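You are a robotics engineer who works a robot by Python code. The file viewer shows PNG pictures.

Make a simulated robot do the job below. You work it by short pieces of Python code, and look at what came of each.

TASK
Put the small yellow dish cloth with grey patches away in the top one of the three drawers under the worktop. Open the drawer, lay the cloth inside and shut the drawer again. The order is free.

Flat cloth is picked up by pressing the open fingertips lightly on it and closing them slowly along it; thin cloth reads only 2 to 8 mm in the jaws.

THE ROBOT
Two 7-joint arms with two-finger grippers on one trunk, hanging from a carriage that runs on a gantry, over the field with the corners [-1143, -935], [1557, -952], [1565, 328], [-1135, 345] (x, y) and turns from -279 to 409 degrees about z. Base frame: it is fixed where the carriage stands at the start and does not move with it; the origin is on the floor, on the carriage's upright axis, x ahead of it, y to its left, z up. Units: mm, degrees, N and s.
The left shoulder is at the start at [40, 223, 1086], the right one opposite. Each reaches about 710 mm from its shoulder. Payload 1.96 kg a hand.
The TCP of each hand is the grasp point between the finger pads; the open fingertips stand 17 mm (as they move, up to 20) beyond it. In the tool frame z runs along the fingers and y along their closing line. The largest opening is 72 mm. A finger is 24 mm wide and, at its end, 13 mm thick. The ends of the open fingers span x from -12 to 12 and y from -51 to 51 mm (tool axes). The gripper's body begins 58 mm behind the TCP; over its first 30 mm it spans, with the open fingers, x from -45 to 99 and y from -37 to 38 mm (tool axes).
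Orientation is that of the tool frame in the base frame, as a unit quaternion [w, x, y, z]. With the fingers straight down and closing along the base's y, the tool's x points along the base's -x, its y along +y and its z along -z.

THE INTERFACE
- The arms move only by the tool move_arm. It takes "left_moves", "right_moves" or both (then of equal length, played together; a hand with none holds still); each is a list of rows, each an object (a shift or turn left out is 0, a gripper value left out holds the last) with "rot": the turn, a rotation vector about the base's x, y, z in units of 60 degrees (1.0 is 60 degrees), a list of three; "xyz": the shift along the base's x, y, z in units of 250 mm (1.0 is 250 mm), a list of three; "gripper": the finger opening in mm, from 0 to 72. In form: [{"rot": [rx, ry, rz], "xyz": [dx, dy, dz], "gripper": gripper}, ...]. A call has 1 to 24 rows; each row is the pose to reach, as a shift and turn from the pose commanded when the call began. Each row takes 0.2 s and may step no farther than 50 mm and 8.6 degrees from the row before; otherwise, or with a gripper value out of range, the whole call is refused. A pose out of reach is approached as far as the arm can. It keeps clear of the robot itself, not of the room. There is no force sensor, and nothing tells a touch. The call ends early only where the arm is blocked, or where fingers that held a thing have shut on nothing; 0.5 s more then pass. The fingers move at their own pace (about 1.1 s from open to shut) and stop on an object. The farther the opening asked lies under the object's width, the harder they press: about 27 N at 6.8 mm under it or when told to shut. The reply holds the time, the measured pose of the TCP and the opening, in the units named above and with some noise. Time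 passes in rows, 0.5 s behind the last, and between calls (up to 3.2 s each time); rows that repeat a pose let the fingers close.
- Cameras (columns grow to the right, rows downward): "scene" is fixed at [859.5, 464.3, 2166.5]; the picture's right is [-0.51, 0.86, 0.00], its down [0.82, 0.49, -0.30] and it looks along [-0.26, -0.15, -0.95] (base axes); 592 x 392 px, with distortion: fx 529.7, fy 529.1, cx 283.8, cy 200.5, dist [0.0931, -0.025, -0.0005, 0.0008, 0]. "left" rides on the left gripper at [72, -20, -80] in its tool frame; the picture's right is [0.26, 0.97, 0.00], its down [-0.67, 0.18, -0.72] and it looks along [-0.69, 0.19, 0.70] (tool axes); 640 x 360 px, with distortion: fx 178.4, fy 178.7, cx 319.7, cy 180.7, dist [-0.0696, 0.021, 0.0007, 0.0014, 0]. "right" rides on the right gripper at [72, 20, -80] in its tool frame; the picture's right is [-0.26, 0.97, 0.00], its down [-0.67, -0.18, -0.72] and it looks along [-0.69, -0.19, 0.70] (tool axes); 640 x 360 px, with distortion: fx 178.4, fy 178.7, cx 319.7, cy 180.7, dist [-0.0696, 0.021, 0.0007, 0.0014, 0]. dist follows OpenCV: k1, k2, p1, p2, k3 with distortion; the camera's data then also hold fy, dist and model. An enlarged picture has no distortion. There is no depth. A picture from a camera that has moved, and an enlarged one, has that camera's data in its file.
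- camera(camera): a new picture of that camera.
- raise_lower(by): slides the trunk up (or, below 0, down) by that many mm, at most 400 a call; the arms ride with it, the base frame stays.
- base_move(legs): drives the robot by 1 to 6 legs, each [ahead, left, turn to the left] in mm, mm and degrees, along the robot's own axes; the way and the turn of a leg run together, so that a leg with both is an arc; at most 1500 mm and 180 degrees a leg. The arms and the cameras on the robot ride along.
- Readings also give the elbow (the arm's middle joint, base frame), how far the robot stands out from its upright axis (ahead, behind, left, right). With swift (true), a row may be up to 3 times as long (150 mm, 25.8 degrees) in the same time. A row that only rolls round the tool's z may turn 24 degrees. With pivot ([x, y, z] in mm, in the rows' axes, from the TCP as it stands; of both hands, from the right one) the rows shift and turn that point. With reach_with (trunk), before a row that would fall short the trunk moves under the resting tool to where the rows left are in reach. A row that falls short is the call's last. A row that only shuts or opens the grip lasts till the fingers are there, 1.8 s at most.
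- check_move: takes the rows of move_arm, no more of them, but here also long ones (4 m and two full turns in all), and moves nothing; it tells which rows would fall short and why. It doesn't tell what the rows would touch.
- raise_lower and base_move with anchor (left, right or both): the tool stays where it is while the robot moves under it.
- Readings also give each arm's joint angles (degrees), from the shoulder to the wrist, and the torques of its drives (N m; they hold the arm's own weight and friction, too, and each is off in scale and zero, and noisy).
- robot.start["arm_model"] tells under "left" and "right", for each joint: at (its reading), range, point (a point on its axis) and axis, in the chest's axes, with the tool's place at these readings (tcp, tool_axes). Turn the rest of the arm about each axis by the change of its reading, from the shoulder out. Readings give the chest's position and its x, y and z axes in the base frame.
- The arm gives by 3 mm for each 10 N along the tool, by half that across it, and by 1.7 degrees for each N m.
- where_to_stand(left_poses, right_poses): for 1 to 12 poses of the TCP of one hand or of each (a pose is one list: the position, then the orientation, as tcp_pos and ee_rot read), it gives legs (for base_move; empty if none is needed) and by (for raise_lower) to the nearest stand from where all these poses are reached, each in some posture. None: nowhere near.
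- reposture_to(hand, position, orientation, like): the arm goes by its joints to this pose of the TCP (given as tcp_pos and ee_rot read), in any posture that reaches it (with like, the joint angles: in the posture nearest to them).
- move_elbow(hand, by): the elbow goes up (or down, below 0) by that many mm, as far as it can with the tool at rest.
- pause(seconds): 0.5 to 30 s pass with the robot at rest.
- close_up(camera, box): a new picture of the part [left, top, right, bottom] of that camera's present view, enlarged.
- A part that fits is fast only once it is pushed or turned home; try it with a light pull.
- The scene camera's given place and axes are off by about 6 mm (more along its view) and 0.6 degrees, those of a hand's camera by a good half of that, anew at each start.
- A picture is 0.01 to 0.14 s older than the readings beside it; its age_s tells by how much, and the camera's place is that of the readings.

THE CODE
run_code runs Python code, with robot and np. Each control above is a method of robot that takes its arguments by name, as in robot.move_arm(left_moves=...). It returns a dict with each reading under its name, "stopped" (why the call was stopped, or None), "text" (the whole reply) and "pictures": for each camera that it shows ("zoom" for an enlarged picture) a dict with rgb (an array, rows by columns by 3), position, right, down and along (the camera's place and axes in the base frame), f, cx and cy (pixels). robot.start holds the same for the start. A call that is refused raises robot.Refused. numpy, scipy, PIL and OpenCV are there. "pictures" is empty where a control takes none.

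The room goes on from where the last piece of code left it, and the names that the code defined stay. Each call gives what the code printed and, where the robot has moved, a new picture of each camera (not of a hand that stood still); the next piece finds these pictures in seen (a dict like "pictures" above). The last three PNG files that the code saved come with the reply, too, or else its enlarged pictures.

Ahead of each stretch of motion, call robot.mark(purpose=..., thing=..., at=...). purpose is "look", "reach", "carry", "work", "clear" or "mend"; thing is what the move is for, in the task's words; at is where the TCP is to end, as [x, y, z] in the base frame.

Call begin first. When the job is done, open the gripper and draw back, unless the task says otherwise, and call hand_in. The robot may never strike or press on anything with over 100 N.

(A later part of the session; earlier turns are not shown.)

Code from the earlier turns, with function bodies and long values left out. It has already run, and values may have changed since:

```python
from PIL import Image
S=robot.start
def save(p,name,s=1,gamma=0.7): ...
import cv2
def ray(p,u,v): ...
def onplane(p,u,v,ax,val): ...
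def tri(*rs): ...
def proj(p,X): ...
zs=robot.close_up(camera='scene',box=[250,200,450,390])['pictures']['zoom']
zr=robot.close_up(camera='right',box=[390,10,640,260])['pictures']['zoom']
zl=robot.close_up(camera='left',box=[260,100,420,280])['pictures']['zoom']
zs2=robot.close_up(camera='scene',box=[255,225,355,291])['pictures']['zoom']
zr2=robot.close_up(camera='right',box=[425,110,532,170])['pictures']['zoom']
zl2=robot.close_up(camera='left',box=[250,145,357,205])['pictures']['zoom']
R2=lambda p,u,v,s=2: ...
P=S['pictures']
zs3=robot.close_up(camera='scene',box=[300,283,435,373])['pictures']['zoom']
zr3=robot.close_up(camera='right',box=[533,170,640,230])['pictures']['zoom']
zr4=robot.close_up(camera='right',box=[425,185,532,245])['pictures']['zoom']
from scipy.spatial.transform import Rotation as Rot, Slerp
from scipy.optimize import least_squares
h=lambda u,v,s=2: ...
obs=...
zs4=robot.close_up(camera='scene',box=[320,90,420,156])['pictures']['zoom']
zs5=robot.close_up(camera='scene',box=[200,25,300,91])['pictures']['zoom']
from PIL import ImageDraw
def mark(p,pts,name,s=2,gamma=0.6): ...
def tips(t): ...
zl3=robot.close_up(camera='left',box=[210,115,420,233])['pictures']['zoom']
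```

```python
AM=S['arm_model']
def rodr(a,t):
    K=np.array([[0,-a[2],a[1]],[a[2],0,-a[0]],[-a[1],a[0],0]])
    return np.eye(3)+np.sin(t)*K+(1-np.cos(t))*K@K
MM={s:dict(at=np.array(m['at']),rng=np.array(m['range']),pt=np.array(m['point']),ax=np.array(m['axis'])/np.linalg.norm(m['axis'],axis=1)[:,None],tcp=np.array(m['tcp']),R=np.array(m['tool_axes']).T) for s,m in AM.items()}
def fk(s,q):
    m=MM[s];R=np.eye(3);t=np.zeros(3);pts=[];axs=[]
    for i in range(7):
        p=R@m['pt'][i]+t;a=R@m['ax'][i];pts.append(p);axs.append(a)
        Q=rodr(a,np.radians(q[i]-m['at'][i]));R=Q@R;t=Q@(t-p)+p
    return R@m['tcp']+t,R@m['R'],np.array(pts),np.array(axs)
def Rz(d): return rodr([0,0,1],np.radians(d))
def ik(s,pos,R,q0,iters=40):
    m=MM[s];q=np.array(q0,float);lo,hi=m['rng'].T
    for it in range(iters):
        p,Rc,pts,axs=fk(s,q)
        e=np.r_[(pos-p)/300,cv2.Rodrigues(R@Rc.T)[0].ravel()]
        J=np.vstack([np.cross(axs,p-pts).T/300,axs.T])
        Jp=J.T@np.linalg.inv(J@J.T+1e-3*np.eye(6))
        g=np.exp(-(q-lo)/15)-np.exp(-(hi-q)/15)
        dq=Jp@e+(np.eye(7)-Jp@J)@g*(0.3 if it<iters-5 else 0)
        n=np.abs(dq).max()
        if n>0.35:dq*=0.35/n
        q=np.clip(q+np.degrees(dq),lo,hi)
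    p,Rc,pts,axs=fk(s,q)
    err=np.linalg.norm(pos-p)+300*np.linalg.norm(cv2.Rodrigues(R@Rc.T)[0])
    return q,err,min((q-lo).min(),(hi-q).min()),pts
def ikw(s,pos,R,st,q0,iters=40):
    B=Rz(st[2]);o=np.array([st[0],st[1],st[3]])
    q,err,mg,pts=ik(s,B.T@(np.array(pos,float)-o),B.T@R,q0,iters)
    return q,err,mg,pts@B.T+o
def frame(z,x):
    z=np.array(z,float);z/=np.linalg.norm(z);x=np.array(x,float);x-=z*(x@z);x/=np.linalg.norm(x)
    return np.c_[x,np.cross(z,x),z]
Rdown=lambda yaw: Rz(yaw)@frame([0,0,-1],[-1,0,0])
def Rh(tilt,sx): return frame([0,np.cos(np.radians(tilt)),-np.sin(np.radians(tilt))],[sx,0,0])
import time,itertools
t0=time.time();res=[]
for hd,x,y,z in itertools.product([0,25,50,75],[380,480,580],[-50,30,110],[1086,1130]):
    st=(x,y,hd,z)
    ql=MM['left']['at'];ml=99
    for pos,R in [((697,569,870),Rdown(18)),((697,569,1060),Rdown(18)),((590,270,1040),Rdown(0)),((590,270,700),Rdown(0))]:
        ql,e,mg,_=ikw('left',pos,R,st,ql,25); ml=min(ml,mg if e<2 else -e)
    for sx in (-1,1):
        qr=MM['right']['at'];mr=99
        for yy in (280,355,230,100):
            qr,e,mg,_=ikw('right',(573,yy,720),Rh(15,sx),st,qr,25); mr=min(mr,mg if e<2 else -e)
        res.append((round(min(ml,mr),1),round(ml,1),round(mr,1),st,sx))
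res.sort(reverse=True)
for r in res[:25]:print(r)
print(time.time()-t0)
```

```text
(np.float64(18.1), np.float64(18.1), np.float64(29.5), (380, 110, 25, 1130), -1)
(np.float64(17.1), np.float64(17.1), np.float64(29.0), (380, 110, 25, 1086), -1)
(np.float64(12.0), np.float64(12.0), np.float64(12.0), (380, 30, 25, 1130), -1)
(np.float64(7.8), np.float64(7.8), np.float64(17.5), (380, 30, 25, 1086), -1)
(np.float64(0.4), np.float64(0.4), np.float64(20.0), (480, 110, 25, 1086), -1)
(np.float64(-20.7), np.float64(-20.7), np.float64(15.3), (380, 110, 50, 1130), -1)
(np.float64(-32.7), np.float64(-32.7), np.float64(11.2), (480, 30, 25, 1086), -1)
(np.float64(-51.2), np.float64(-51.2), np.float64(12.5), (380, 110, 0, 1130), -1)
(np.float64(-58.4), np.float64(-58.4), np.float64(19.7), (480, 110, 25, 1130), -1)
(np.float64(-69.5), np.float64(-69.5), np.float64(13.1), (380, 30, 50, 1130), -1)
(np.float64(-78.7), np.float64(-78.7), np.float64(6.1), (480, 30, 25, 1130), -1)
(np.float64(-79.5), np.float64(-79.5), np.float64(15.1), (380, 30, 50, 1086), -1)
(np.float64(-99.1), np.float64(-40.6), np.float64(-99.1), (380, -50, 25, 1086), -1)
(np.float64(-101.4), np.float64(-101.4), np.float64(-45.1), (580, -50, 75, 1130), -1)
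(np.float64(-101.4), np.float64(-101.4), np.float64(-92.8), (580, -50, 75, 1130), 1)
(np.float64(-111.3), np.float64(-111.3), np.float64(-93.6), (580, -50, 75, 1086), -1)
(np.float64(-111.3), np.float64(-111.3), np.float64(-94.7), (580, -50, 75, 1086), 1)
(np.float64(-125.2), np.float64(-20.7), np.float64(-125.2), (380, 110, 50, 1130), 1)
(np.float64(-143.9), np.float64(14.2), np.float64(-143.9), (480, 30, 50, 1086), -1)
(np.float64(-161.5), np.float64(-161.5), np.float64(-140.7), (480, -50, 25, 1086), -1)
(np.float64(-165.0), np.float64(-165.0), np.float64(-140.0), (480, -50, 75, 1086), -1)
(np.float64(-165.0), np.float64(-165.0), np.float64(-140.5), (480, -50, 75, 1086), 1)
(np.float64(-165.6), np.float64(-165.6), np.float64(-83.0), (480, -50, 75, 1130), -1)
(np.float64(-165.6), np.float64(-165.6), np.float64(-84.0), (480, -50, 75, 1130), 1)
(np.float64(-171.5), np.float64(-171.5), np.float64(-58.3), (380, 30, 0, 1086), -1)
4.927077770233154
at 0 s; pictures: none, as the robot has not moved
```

```python
zs6=robot.close_up(camera='scene',box=[370,140,490,220])['pictures']['zoom']
zl4=robot.close_up(camera='left',box=[340,130,640,299])['pictures']['zoom']
zs7=robot.close_up(camera='scene',box=[220,0,420,132])['pictures']['zoom']
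save(zs6,'a.png',2,0.6);save(zl4,'b.png',2,0.6);save(zs7,'c.png',2,0.5)
```

```text
at 0 s; pictures: a.png, b.png, c.png
```

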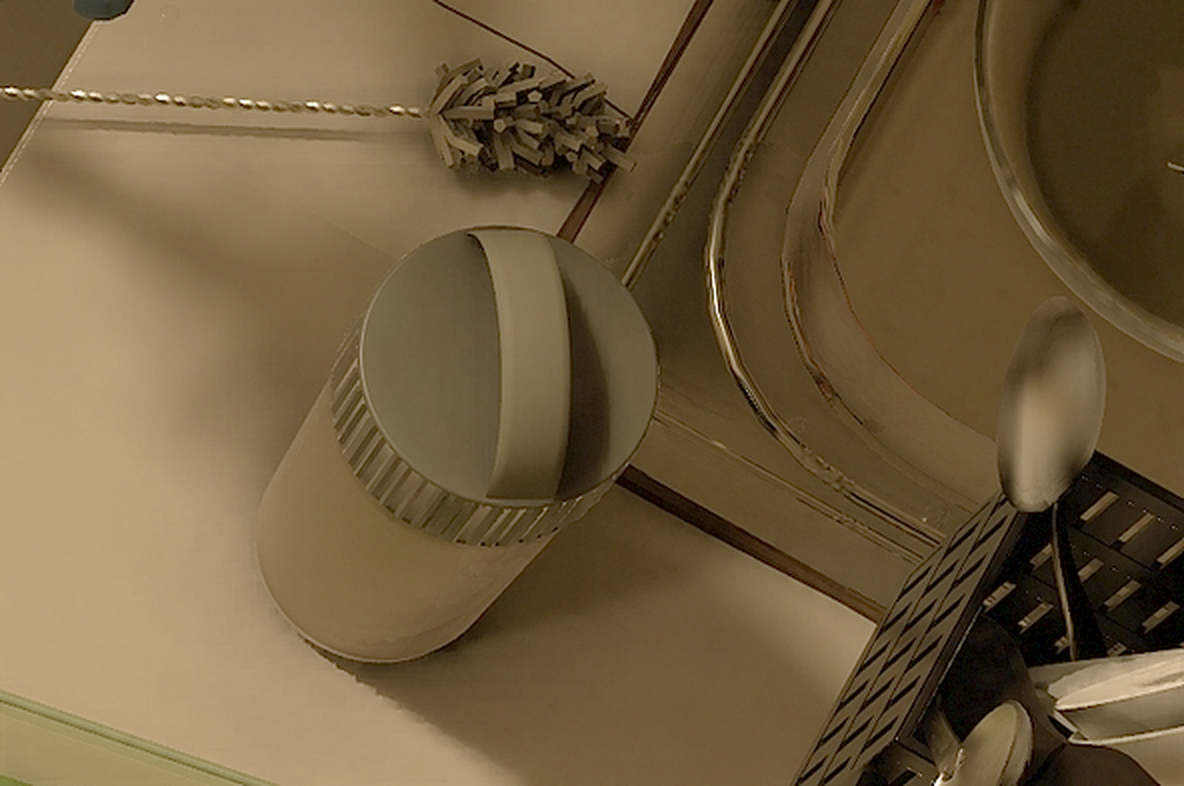

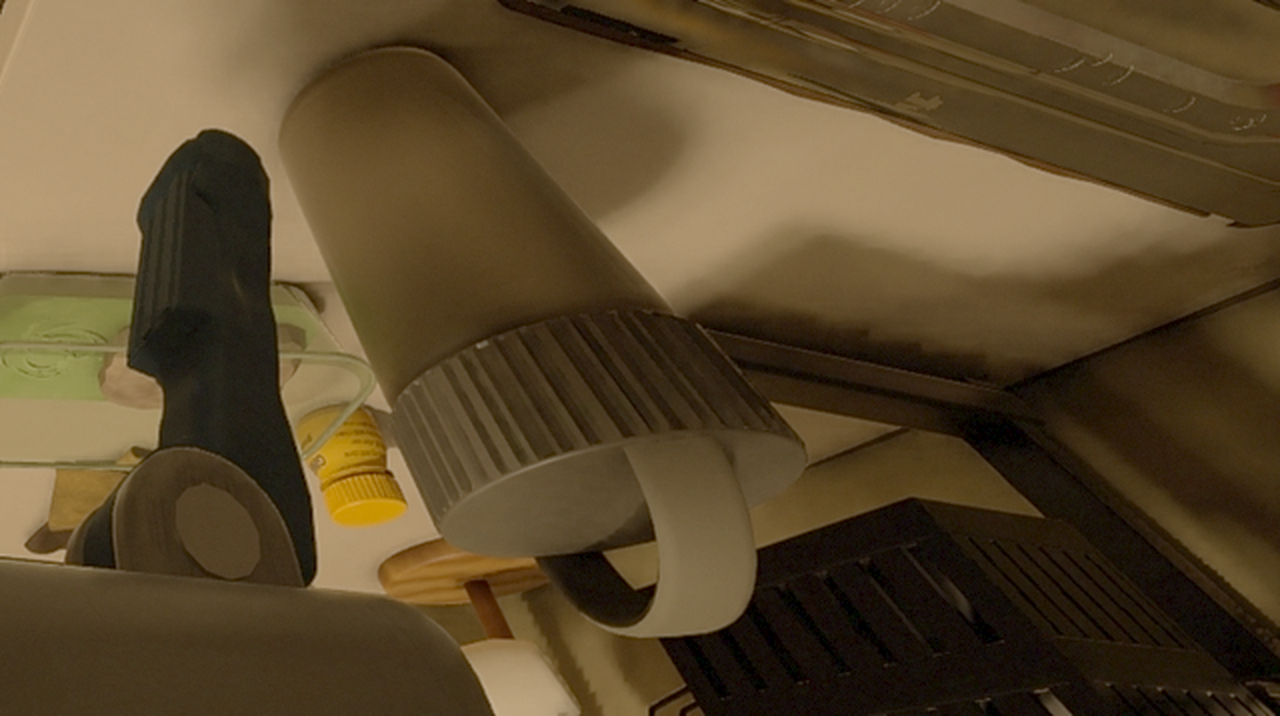

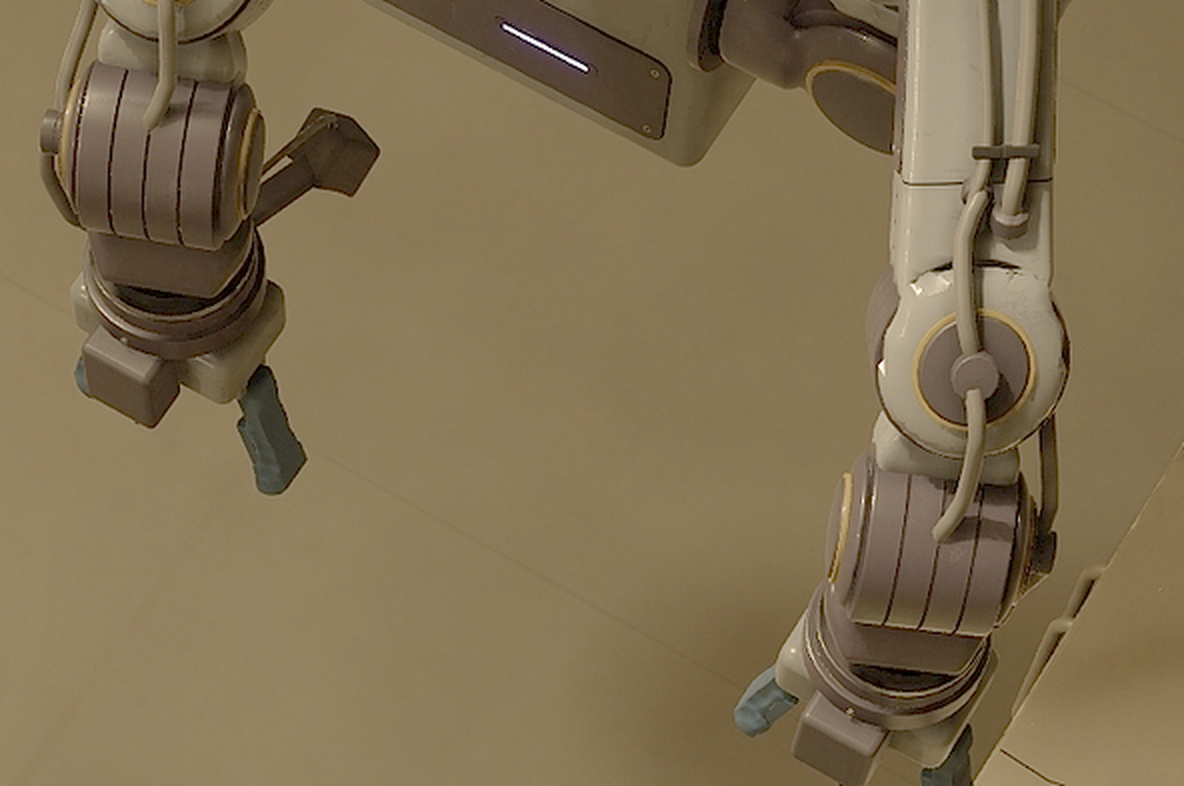

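```python
print('lid',tri(R2(zs6,508,367),R2(zl4,620,500)))
print('loop top',tri(R2(zs6,535,350),R2(zl4,675,625)))
print('ginger',tri(ray(zs,448,182),R2(zl4,367,512)))
for z in (1000,1030): print('trunk corner',onplane(zs7,*h(688,160),2,z).round())
def legs_path(legs,st=(0,0,0),n=30):
    x,y,t=st;out=[]
    for a,l,tt in legs:
        for i in range(n):
            tm=t+tt/n/2; d=Rz(tm)@[a/n,l/n,0];x+=d[0];y+=d[1];t+=tt/n;out.append((x,y,t))
    return out
bot=np.array([350,520])
for legs in ([[415,0,25]],[[410,20,20]],[[200,0,0],[215,55,22]]):
    pp=legs_path(legs)
    print(legs,np.round(pp[-1]))
    for nm,pt in dict(fing=(290,396),body=(290,390),cam=(191,345),sh=(40,280),el=(109,280)).items():
        print('  ',nm,round(min(np.linalg.norm((Rz(t)@[*pt,0])[:2]+[x,y]-bot) for x,y,t in pp)))
# finer stand search
res=[]
for hd,x,y,z in itertools.product([15,20,25,30],[370,400,430],[60,90,120],[1086]):
    st=(x,y,hd,z)
    ql=MM['left']['at'];ml=[]
    for pos,R in [((697,569,870),Rdown(18)),((697,569,1060),Rdown(18)),((600,270,1040),Rdown(0)),((600,270,700),Rdown(0))]:
        ql,e,mg,_=ikw('left',pos,R,st,ql,25); ml.append(round(mg if e<2 else -e))
    qr=MM['right']['at'];mr=[]
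    for yy in (280,355,230,100):
        qr,e,mg,_=ikw('right',(573,yy,720),Rh(15,-1),st,qr,25); mr.append(round(mg if e<2 else -e))
    res.append((min(ml+mr),ml,mr,st))
res.sort(reverse=True)
for r in res[:20]:print(r)
```

```text
lid (array([336.6, 521.5, 997.2]), [2.7, 2.7])
loop top (array([ 341.7,  523.4, 1022.4]), [3.5, 3.5])
ginger (array([541.7, 652.6, 906.5]), [3.6, 3.6])
trunk corner [  81.  156. 1000.]
trunk corner [ 101.  164. 1030.]
[[415, 0, 25]] [402.  89.  25.]
   fing 71
   body 76
   cam 80
   sh 163
   el 135
[[410, 20, 20]] [398.  90.  20.]
   fing 82
   body 87
   cam 95
   sh 153
   el 140
[[200, 0, 0], [215, 55, 22]] [399.  94.  22.]
   fing 124
   body 130
   cam 103
   sh 152
   el 133
(18, [30, 20, 18, 23], [32, 34, 35, 28], (400, 120, 25, 1086))
(18, [28, 19, 18, 21], [24, 35, 34, 28], (430, 120, 30, 1086))
(18, [26, 25, 18, 19], [28, 38, 34, 28], (400, 120, 30, 1086))
(17, [32, 21, 17, 25], [40, 32, 38, 30], (370, 120, 20, 1086))
(17, [29, 23, 17, 26], [23, 29, 37, 28], (430, 90, 30, 1086))
(17, [28, 26, 17, 21], [36, 36, 36, 30], (370, 120, 25, 1086))
(17, [27, 27, 17, 23], [28, 32, 37, 28], (400, 90, 30, 1086))
(17, [24, 23, 17, 17], [32, 40, 35, 29], (370, 120, 30, 1086))
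(16, [36, 17, 16, 28], [38, 29, 40, 32], (370, 120, 15, 1086))
(16, [32, 24, 16, 27], [32, 28, 39, 29], (400, 90, 25, 1086))
(16, [31, 27, 16, 29], [24, 23, 37, 29], (430, 60, 30, 1086))
(15, [35, 19, 15, 28], [32, 25, 40, 29], (400, 90, 20, 1086))
(15, [33, 15, 17, 26], [36, 31, 37, 29], (400, 120, 20, 1086))
(15, [30, 29, 15, 25], [36, 30, 40, 30], (370, 90, 25, 1086))
(15, [26, 26, 15, 21], [31, 34, 38, 29], (370, 90, 30, 1086))
(14, [34, 28, 14, 31], [29, 22, 43, 30], (400, 60, 25, 1086))
(14, [34, 25, 14, 29], [35, 26, 42, 31], (370, 90, 20, 1086))
(14, [31, 14, 14, 24], [28, 32, 35, 28], (430, 120, 25, 1086))
(14, [30, 29, 14, 27], [28, 26, 39, 29], (400, 60, 30, 1086))
(13, [38, 20, 13, 30], [32, 23, 44, 32], (370, 90, 15, 1086))
at 0 s; pictures: none, as the robot has not moved
```

```python
robot.mark(purpose='reach',thing='top drawer handle',at=[573,356,720])
r=robot.base_move(legs=[[220,0,0],[195,55,25]])
print(r['text'])
```

```text
time: 3.3
left_tcp_pos: [513.3, 529.5, 987.9]
left_ee_rot: [0.0, -0.216, 0.976, 0.0]
left_finger_gap: 72.0
left_joint angles: [169.4, -0.5, -30.1, 127.2, -7.8, -43.6, -24.2]
left_joint torques: [6.32, -3.21, -0.46, -4.95, 0.03, -0.03, -0.04]
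left_elbow: [401.2, 356.2, 1338.1]
right_tcp_pos: [661.3, 259.3, 1009.2]
right_ee_rot: [0.0, -0.215, 0.977, 0.0]
right_finger_gap: 71.9
right_joint angles: [146.2, -7.1, 63.6, 96.5, 46.5, -51.3, 20.9]
right_joint torques: [8.33, 5.9, 2.75, -4.78, -0.07, -0.04, -0.04]
right_elbow: [641.0, 24.1, 1291.1]
trunk travel left (down, up): [-409.0, 431.0]
robot x, y, heading: [399.3, 94.8, 25.0]
stands out: [355.0, 94.0, 397.0, 279.0]
chest position: [395.9, 93.7, 1086.3]
chest axes: [[0.9074, 0.4203, 0.0002], [-0.4203, 0.9074, 0.0001], [-0.0001, -0.0002, 1.0]]
at 3 s; pictures: scene, right, left
```

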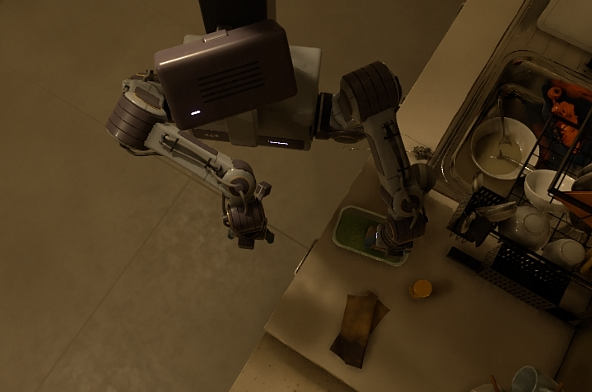

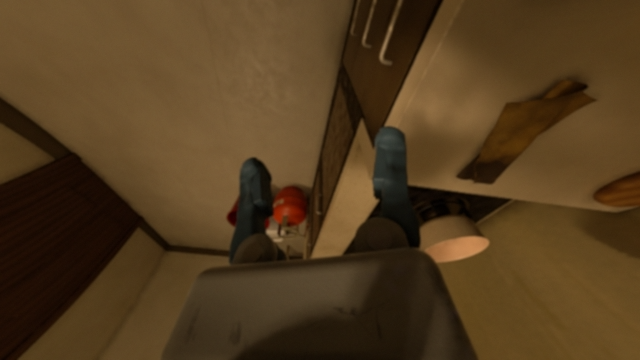

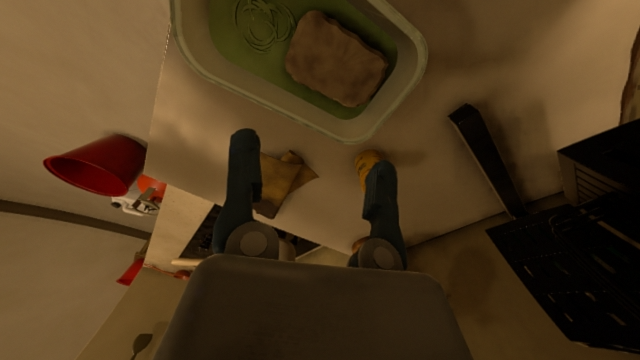

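```python
last=r
zr5=robot.close_up(camera='right',box=[310,0,460,84])['pictures']['zoom']
zr6=robot.close_up(camera='right',box=[410,68,630,192])['pictures']['zoom']
zl5=robot.close_up(camera='left',box=[215,140,365,224])['pictures']['zoom']
save(zr5,'a.png',2,0.5);save(zr6,'b.png',2,0.5);save(zl5,'c.png',2,0.5)
```

```text
at 3 s; pictures: a.png, b.png, c.png
```

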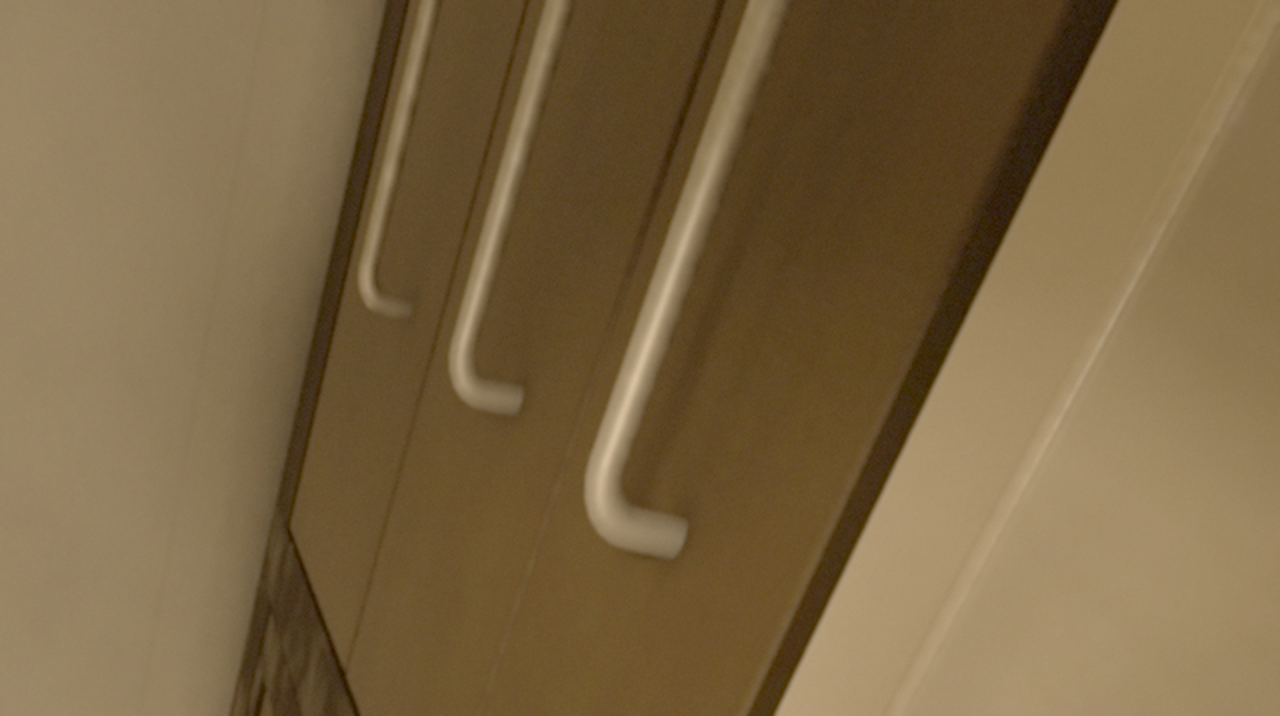

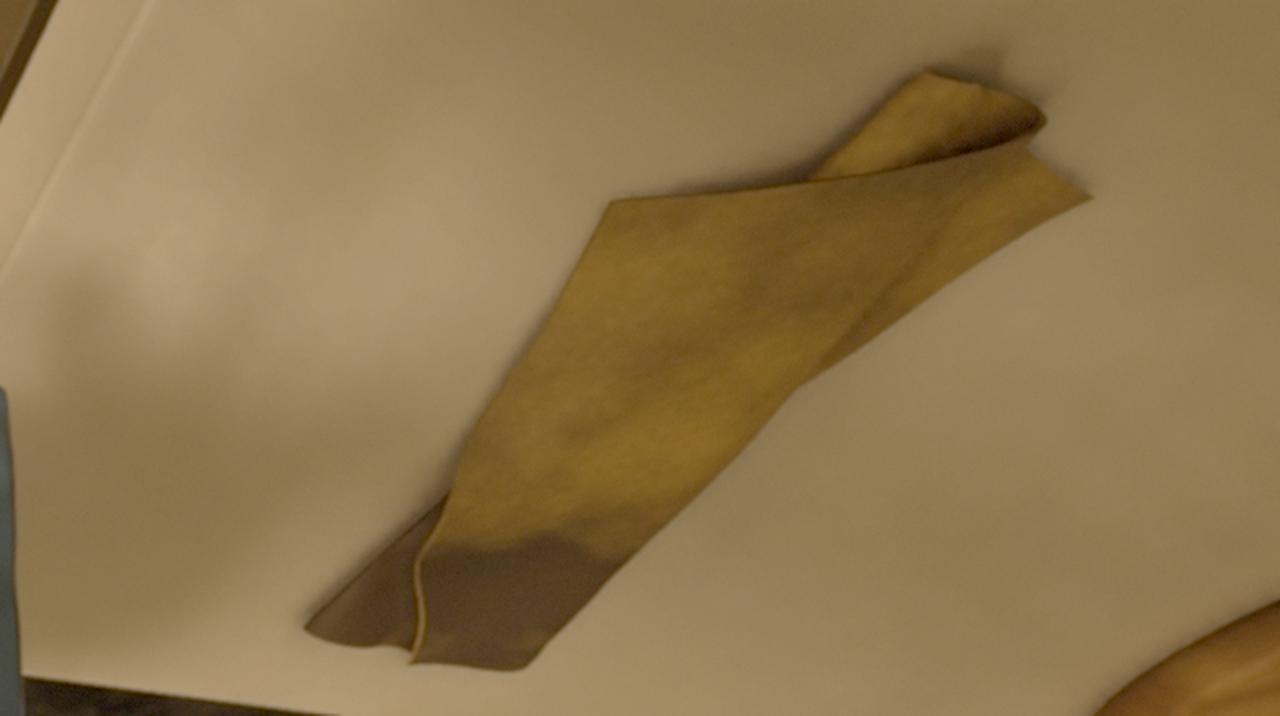

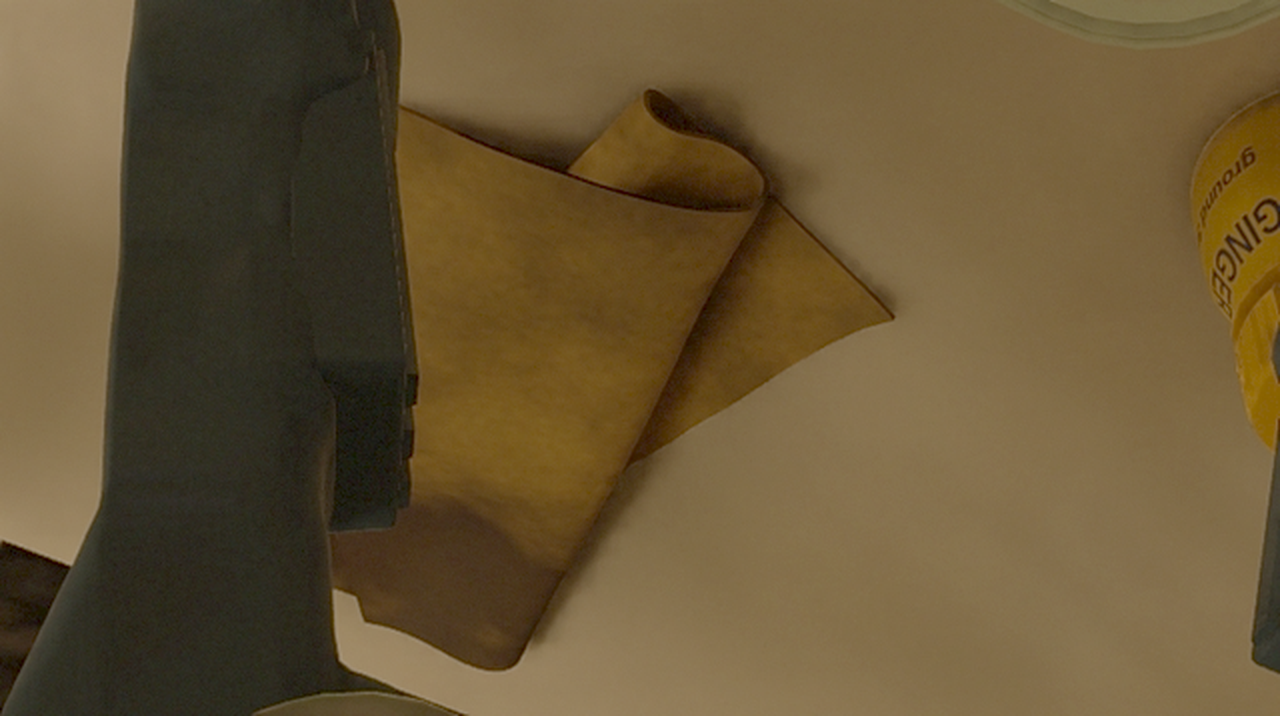

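```python
obs['foot_far'].append(('right',zr5,h(680,539)))
obs['foot2_far'].append(('right',zr5,h(520,401)))
obs['bend_far'].append(('right',zr5,h(609,513)))
obs['cl_a'].append(('right',zr6,h(611,201)))
obs['cl_b']+= [('right',zr6,h(411,663)),('left',zl5,h(364,621))]
obs['cl_c'].append(('right',zr6,h(304,627)))
obs['cl_d']+= [('right',zr6,h(925,71)),('left',zl5,h(644,97))]
obs['cl_e']= [('right',zr6,h(1092,197)),('left',zl5,h(893,318)),('scene',zs3,h(793,243))]
def corr(p,c):
    A=np.c_[p['right'],p['down'],p['along']];B=A@Rot.from_rotvec(np.radians(c[3:])).as_matrix()
    q=dict(p);q['position']=p['position']+A@c[:3];q['right'],q['down'],q['along']=B.T;return q
def ba(extra=None):
    names=list(obs);X0=np.array([tri(*[ray(p,*uv) for _,p,uv in obs[k]])[0] for k in names])
    cams=['scene','left','right'];sig={'scene':np.array([5,5,8,.4,.4,.4]),'left':np.array([2,2,3,.25,.25,.25]),'right':np.array([2,2,3,.25,.25,.25])}
    def f(v):
        C={c:v[6*i:6*i+6] for i,c in enumerate(cams)};X=dict(zip(names,v[18:].reshape(-1,3)));e=[C[c]/sig[c] for c in cams]
        for k in names:
            for c,p,uv in obs[k]:
                o,r_=ray(corr(p,C[c]),*uv);d=X[k]-o
                s=np.hypot(0.8,np.linalg.norm(d)*np.hypot(0.5/p['f'],0.001 if c!='scene' else 0))*(1.6 if 'bend' in k or k in('cl_c','cl_d') else 1)
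                e.append(np.cross(d,r_)/s)
        e.append([X['floorX'][2]/3,(X['foot_near'][2]-X['foot_far'][2])/.3,(X['bend_near'][2]-X['foot_far'][2])/.5,(X['bend_far'][2]-X['foot_far'][2])/.5,*((X['foot2_far']-X['foot_far'])[:2]/.5)])
        return np.concatenate(e)
    sol=least_squares(f,np.r_[np.zeros(18),X0.ravel()])
    sd=np.sqrt(np.diag(np.linalg.inv(sol.jac.T@sol.jac)))
    C={c:sol.x[6*i:6*i+6] for i,c in enumerate(cams)};X=dict(zip(names,sol.x[18:].reshape(-1,3)))
    print('cost',sol.cost)
    for c in C:print(c,C[c].round(2))
    for k,s in zip(names,sd[18:].reshape(-1,3)):print(k,X[k].round(1),s.round(1))
    return C,X
C,X=ba()
hz=X['foot_far'][2]
for c,p,uvs in [('right',zr5,[(766,2),(690,225),(620,430)]),('right',zr2,[(625,240),(490,555)]),('left',zl2,[(622,310),(557,530)]),('scene',zs2,[(690,215),(493,540)])]:
    print(c,[onplane(corr(p,C[c]),*h(*uv),2,hz).round(1) for uv in uvs])
print('edge',[onplane(corr(P['scene'],C['scene']),*h(*uv,2.5),2,850).round() for uv in [(660,820),(795,598),(935,375),(1160,10),(935,978)]])
```

```text
cost 6.801411139200161
scene [-0.08 -1.12  0.67 -0.24 -0.14 -0.26]
left [ 2.13  0.48  0.51 -0.04  0.19 -0.06]
right [-1.51  0.22  1.29 -0.02 -0.19  0.23]
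foot_near [524.2 389.6 710.9] [2.1 1.7 2.5]
foot_far [644.3 387.8 710.9] [2.2 1.7 2.4]
foot2_far [644.2 387.8 530. ] [2.2 1.7 3.3]
bend_near [528.8 368.5 710.8] [2.1 1.7 2.5]
bend_far [640.8 368.  710.9] [2.2 1.7 2.5]
corner [813.1 377.9 848.3] [2.4 1.9 2.6]
cl_a [638.2 511.3 850.8] [1.8 1.6 2.4]
cl_b [782.7 584.2 855.6] [2.1 1.8 2.4]
cl_c [774.  537.6 853.5] [2.3 2.  2.7]
cl_d [603.9 550.  852.7] [1.8 1.7 2.6]
ring [306.  323.  862.8] [1.8 1.6 3.6]
floorX [ 4.060e+02 -2.802e+02  1.000e-01] [3.9 3.9 2.9]
cl_e [619.1 619.4 852. ] [1.7 1.8 2.5]
right [array([562.4, 364.7, 710.9]), array([593.7, 364.9, 710.9]), array([627.7, 365.2, 710.9])]
right [array([540.5, 366.3, 710.9]), array([626.7, 365.7, 710.9])]
left [array([544.6, 366.8, 710.9]), array([623.5, 365.6, 710.9])]
scene [array([539.9, 366.7, 710.9]), array([630.4, 366.1, 710.9])]
edge [array([812., 378., 850.]), array([555., 380., 850.]), array([267., 386., 850.]), array([-258.,  391.,  850.]), array([801., 670., 850.])]
at 3 s; pictures: none, as the robot has not moved
```

```python
def q2R(q): return Rot.from_quat([q[1],q[2],q[3],q[0]]).as_matrix()
def meas(r,s): return np.array(r[s+'_tcp_pos'],float),q2R(r[s+'_ee_rot'])
cmd={s:meas(last,s) for s in ('left','right')}
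def rows_of(s,poses):
    p0,R0=cmd[s];out=[]
    for p,R,g in poses:
        d={'xyz':((np.array(p)-p0)/250).tolist(),'rot':(np.degrees(Rot.from_matrix(R@R0.T).as_rotvec())/60).tolist()}
        if g is not None:d['gripper']=float(g)
        out.append(d)
    return out
def ease(n,k=0.6):
    t=np.arange(1,n+1)/n;return (1-k)*t+k*(3*t**2-2*t**3)
def bez(P_,t):
    P_=np.array(P_,float)
    while len(P_)>1:P_=P_[:-1]*(1-t)+P_[1:]*t
    return P_[0]
def seg(pts,R0,R1,n,g0=None,g1=None,k=0.6):
    sl=Slerp([0,1],Rot.from_matrix([R0,R1]))
    return [(bez(pts,t),sl(min(t,1)).as_matrix(),None if g1 is None else (g1 if g0 is None else g0+(g1-g0)*t)) for t in ease(n,k)]
def go(check=False,**kw):
    global last
    args={s+'_moves':rows_of(s,ps) for s,ps in kw.items()}
    if check:
        print(robot.check_move(**args)['text']);return
    r=robot.move_arm(**args);last=r;print(r['text'])
    for s,ps in kw.items():
        cmd[s]=(np.array(ps[-1][0],float),ps[-1][1]) if not r['stopped'] else meas(r,s)
    return r
st=(395.9,93.7,24.85,1086.3)
for tilt in (0,8):
    q=last['right_joint angles']
    for yy in (295,362,230,110):
        q,e,mg,pts=ikw('right',(584,yy,711),Rh(tilt,-1),st,q);print(tilt,yy,q.round(),round(e,1),round(mg),pts[3].round())
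RH=Rz(-0.5)@Rh(3,-1)
p0,R0=cmd['right']
path=seg([p0,(620,215,740),(583,300,711)],R0,RH,15,g1=36)
go(True,right=path+[((584,362,711),RH,None),((583,240,711),RH,None),((582,110,711),RH,None),((584,362,711),RH,None)])
```

```text
0 295 [ 30.  15.  66.  78. -46. -10. -48.] 0.0 38 [652. -80. 857.]
0 362 [ 24.   4.  82.  65. -32. -15. -53.] 0.0 27 [617. -39. 846.]
0 230 [ 18.  30.  81.  91. -34. -19. -62.] 0.0 50 [ 635. -159.  858.]
0 110 [ 10.  50.  81.  99. -37. -33. -64.] 0.0 45 [ 628. -243.  899.]
8 295 [ 38.  16.  59.  86. -45.   4. -46.] 0.0 39 [679. -73. 874.]
8 362 [ 31.   6.  75.  74. -31.  -1. -50.] 0.0 29 [644. -39. 858.]
8 230 [ 25.  32.  74.  98. -34.  -6. -61.] 0.0 46 [ 658. -158.  870.]
8 110 [ 17.  53.  73. 107. -37. -21. -65.] 0.0 37 [ 648. -246.  913.]
every row is in reach
at 3 s; pictures: scene
```

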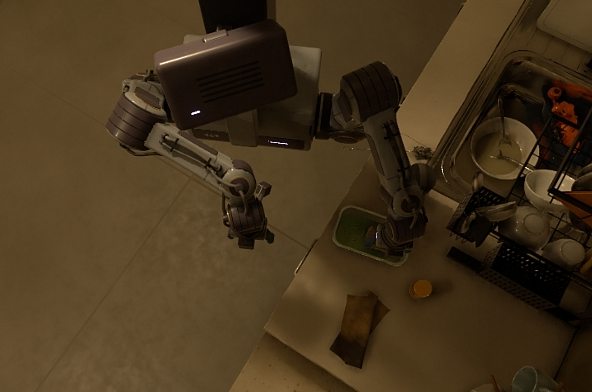

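```python
robot.mark(purpose='reach',thing='top drawer handle',at=[584,362,711])
path=seg([p0,(615,215,725),(583.5,315,711)],R0,RH,15,g1=36)
r=go(right=path)
zr7=robot.close_up(camera='right',box=[160,0,480,180])['pictures']['zoom']
mark(corr(zr7,C['right']),[X[k] for k in ('foot_near','foot_far','bend_near','bend_far')]+[(584,365.7,711)],'a.png',2,0.5)
```

```text
time: 6.8
left_tcp_pos: [513.5, 529.4, 987.7]
left_ee_rot: [0.0, -0.216, 0.976, 0.0]
left_finger_gap: 72.0
left_joint angles: [169.3, -0.4, -30.1, 127.2, -7.8, -43.5, -24.2]
left_joint torques: [6.74, -2.63, -0.66, -4.44, 0.02, 0.0, -0.03]
left_elbow: [401.2, 356.2, 1338.1]
right_tcp_pos: [583.7, 315.0, 709.0]
right_ee_rot: [0.005, 0.002, 0.726, 0.688]
right_finger_gap: 35.9
right_joint angles: [43.3, 3.3, 41.1, 72.6, -62.2, 8.6, -32.2]
right_joint torques: [6.07, -4.09, 3.59, 2.2, -1.76, -0.49, -0.05]
right_elbow: [674.9, -20.4, 882.1]
right joints allow a turn about the tool's z of: [270.0, -160.0]
trunk travel left (down, up): [-409.0, 431.0]
robot x, y, heading: [399.8, 95.1, 25.0]
stands out: [336.0, 94.0, 396.0, 289.0]
chest position: [396.1, 94.4, 1086.8]
chest axes: [[0.9072, 0.4206, 0.0], [-0.4206, 0.9072, 0.0], [0.0, 0.0, 1.0]]
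at 7 s; pictures: scene, right, a.png
```

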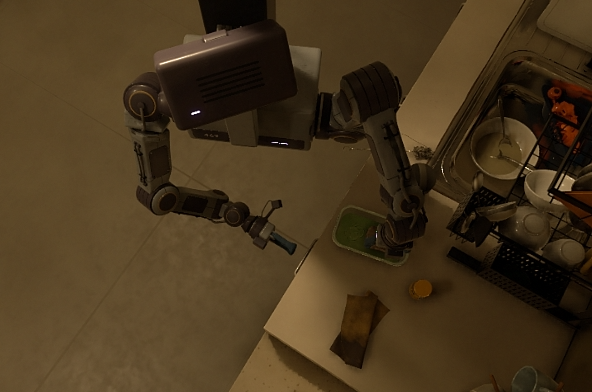

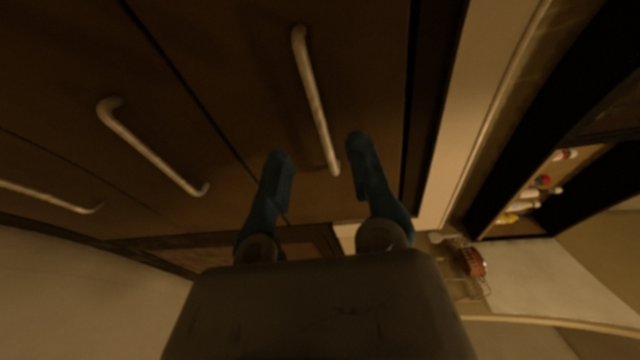

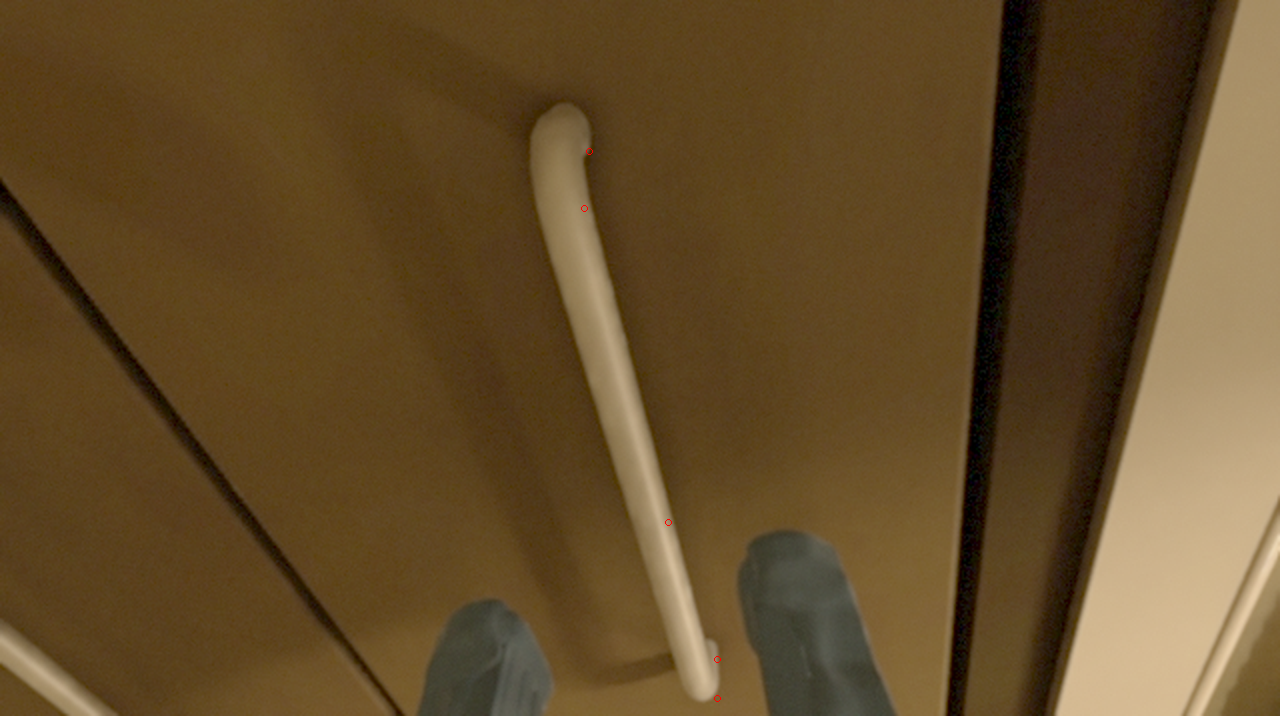

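```python
obs['foot_near'].append(('right',zr7,h(566,128)))
obs['foot_far'].append(('right',zr7,h(706,650)))
obs['bend_near'].append(('right',zr7,h(559,172)))
obs['bend_far'].append(('right',zr7,h(701,684)))
obs['foot2_far'].append(('right',seen['right'],(207,185)))
C,X=ba()
hz=X['foot_far'][2]
for c,p,uvs in [('right',zr5,[(766,2),(690,225),(620,430)]),('right',zr2,[(625,240),(490,555)]),('left',zl2,[(622,310),(557,530)]),('scene',zs2,[(690,215),(493,540)])]:
    print(c,[onplane(corr(p,C[c]),*h(*uv),2,hz).round(1) for uv in uvs])
print([onplane(corr(zr7,C['right']),*h(*uv),1,366).round(1) for uv in [(590,300),(645,500),(685,640)]])
print('top edge',[onplane(corr(zr7,C['right']),*h(*uv),1,389).round(1) for uv in [(1003,10),(948,700)]])
print('edge',[onplane(corr(P['scene'],C['scene']),*h(*uv,2.5),2,850).round() for uv in [(660,820),(795,598),(935,375),(1160,10),(935,978)]])
```

```text
cost 12.078133146146614
scene [ 0.39 -0.57  3.   -0.25 -0.04 -0.32]
left [ 3.9   0.57  1.06  0.01  0.34 -0.06]
right [ 1.55  0.47  2.92  0.16 -0.05  0.16]
foot_near [522.5 392.3 710.9] [1.8 1.1 1.1]
foot_far [643.  391.  710.9] [2.  0.9 1.1]
foot2_far [642.9 391.  530.1] [2.1 1.  1.9]
bend_near [526.8 371.3 710.9] [1.9 1.2 1.2]
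bend_far [639.3 371.3 710.8] [2.  1.1 1.1]
corner [811.4 380.9 847.2] [2.3 1.4 1.6]
cl_a [637.1 513.9 850.5] [1.7 1.2 1.4]
cl_b [781.  586.7 854.9] [1.9 1.3 1.3]
cl_c [772.4 540.3 852.8] [2.1 1.6 1.8]
cl_d [602.7 552.3 852.3] [1.7 1.4 1.7]
ring [305.5 325.4 863. ] [1.8 1.3 3.2]
floorX [ 4.051e+02 -2.749e+02  3.000e-01] [3.8 3.3 2.9]
cl_e [617.7 621.8 851.6] [1.6 1.4 1.6]
right [array([561.7, 367.7, 710.9]), array([592.9, 368. , 710.9]), array([626.8, 368.3, 710.9])]
right [array([539.6, 369.2, 710.9]), array([625.2, 368.6, 710.9])]
left [array([543.4, 369.8, 710.9]), array([622. , 368.7, 710.9])]
scene [array([538.7, 369.6, 710.9]), array([629.1, 369.1, 710.9])]
[array([541.9, 366. , 711.1]), array([579. , 366. , 710.7]), array([617.4, 366. , 710.5])]
top edge [array([526.2, 389. , 779.9]), array([677.8, 389. , 780.1])]
edge [array([811., 381., 850.]), array([554., 383., 850.]), array([266., 389., 850.]), array([-259.,  394.,  850.]), array([799., 672., 850.])]
at 7 s; pictures: none, as the robot has not moved
```

```python
robot.mark(purpose='reach',thing='top drawer handle',at=[583,365,711])
G=np.array([583,365,712.3])
path=seg([cmd['right'][0],G],RH,RH,4,g0=36,g1=28)+[(G,RH,0)]
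r=go(right=path)
zr8=robot.close_up(camera='right',box=[200,80,440,215])['pictures']['zoom']
zs8=robot.close_up(camera='scene',box=[255,225,355,291])['pictures']['zoom']
save(zr8,'a.png',1.5,0.5);save(zs8,'b.png',1.5,0.5)
```

```text
time: 8.9
left_tcp_pos: [513.4, 529.8, 988.0]
left_ee_rot: [0.0, -0.216, 0.976, 0.0]
left_finger_gap: 72.0
left_joint angles: [169.4, -0.4, -30.1, 127.2, -7.8, -43.5, -24.2]
left_joint torques: [6.77, -3.08, -0.68, -4.46, 0.07, 0.02, 0.0]
left_elbow: [401.2, 356.2, 1338.1]
right_tcp_pos: [584.0, 364.4, 710.5]
right_ee_rot: [0.003, 0.004, 0.728, 0.686]
right_finger_gap: 1.0
right_joint angles: [42.0, -4.5, 45.4, 61.3, -55.2, 8.5, -26.2]
right_joint torques: [8.81, -6.96, 5.23, 3.35, -3.49, -1.25, -0.03]
right_elbow: [652.5, 13.0, 883.1]
right joints allow a turn about the tool's z of: [280.0, -170.0]
trunk travel left (down, up): [-409.0, 431.0]
robot x, y, heading: [399.8, 95.1, 25.0]
stands out: [336.0, 94.0, 397.0, 282.0]
chest position: [396.0, 94.7, 1086.7]
chest axes: [[0.9072, 0.4207, 0.0], [-0.4207, 0.9072, 0.0002], [0.0, -0.0002, 1.0]]
at 9 s; pictures: scene, right, a.png, b.png
```

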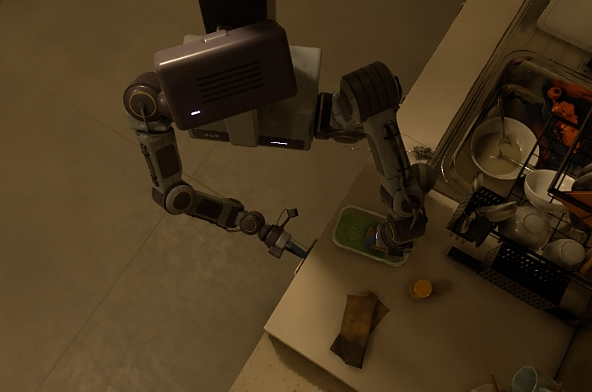

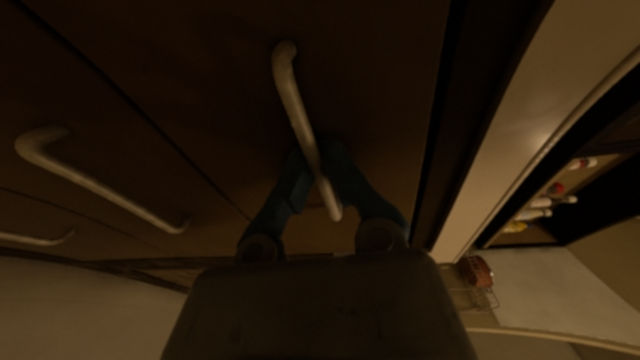

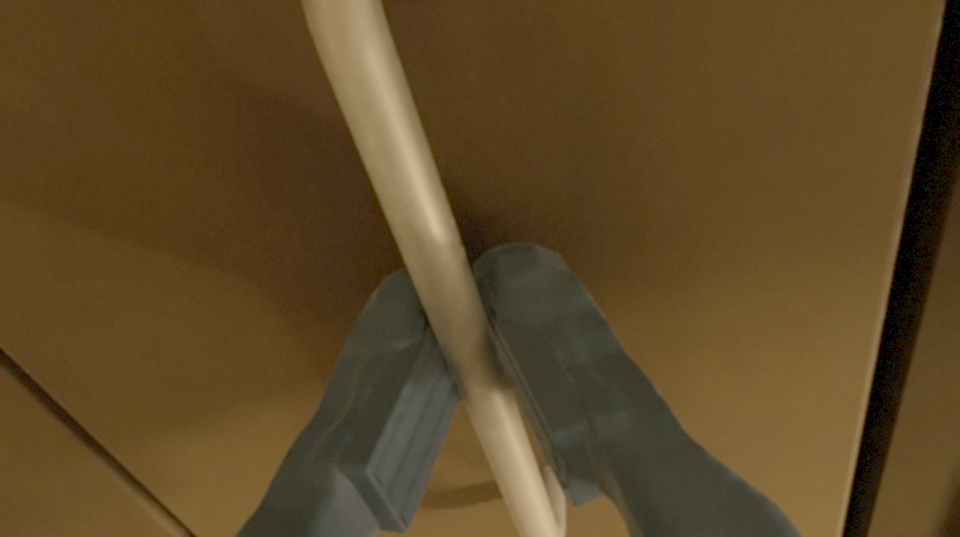

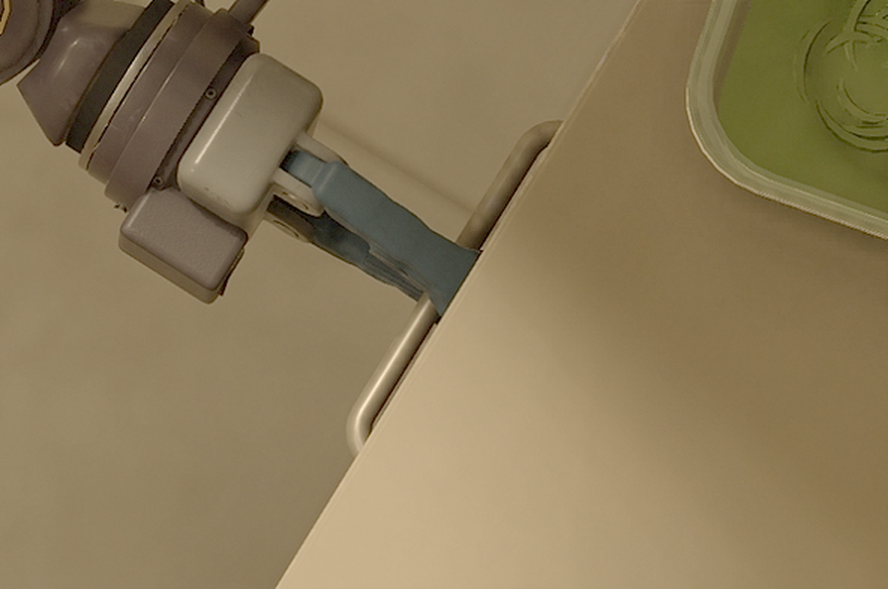

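```python
closed_pic=seen['right']; closed_scene=seen['scene']
D=230
O=G+D*np.array([-0.0063,-1,0])
robot.mark(purpose='work',thing='top drawer',at=O.round().tolist())
r=go(right=seg([G,O],RH,RH,13,k=0.85))
zs9=robot.close_up(camera='scene',box=[170,130,410,330])['pictures']['zoom']
save(zs9,'a.png',2,0.5)
```

```text
time: 12.1
left_tcp_pos: [514.1, 530.4, 987.0]
left_ee_rot: [0.0, -0.216, 0.976, 0.0]
left_finger_gap: 72.0
left_joint angles: [169.4, -0.5, -30.1, 127.2, -7.8, -43.6, -24.2]
left_joint torques: [6.88, -3.52, -0.49, -4.43, 0.09, 0.02, -0.02]
left_elbow: [401.2, 356.2, 1338.1]
right_tcp_pos: [581.4, 136.9, 710.9]
right_ee_rot: [0.002, 0.003, 0.725, 0.689]
right_finger_gap: 1.0
right_joint angles: [36.8, 34.5, 38.3, 96.4, -68.9, -13.1, -50.7]
right_joint torques: [3.95, 1.43, 1.88, 5.42, -2.53, -2.13, 0.03]
right_elbow: [689.0, -161.1, 893.1]
right joints allow a turn about the tool's z of: [240.0, -120.0]
trunk travel left (down, up): [-409.0, 431.0]
robot x, y, heading: [399.8, 95.1, 25.0]
stands out: [337.0, 94.0, 397.0, 430.0]
chest position: [397.3, 95.8, 1085.2]
chest axes: [[0.9072, 0.4207, 0.0002], [-0.4207, 0.9072, 0.0006], [0.0, -0.0006, 1.0]]
at 12 s; pictures: scene, right, a.png
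```

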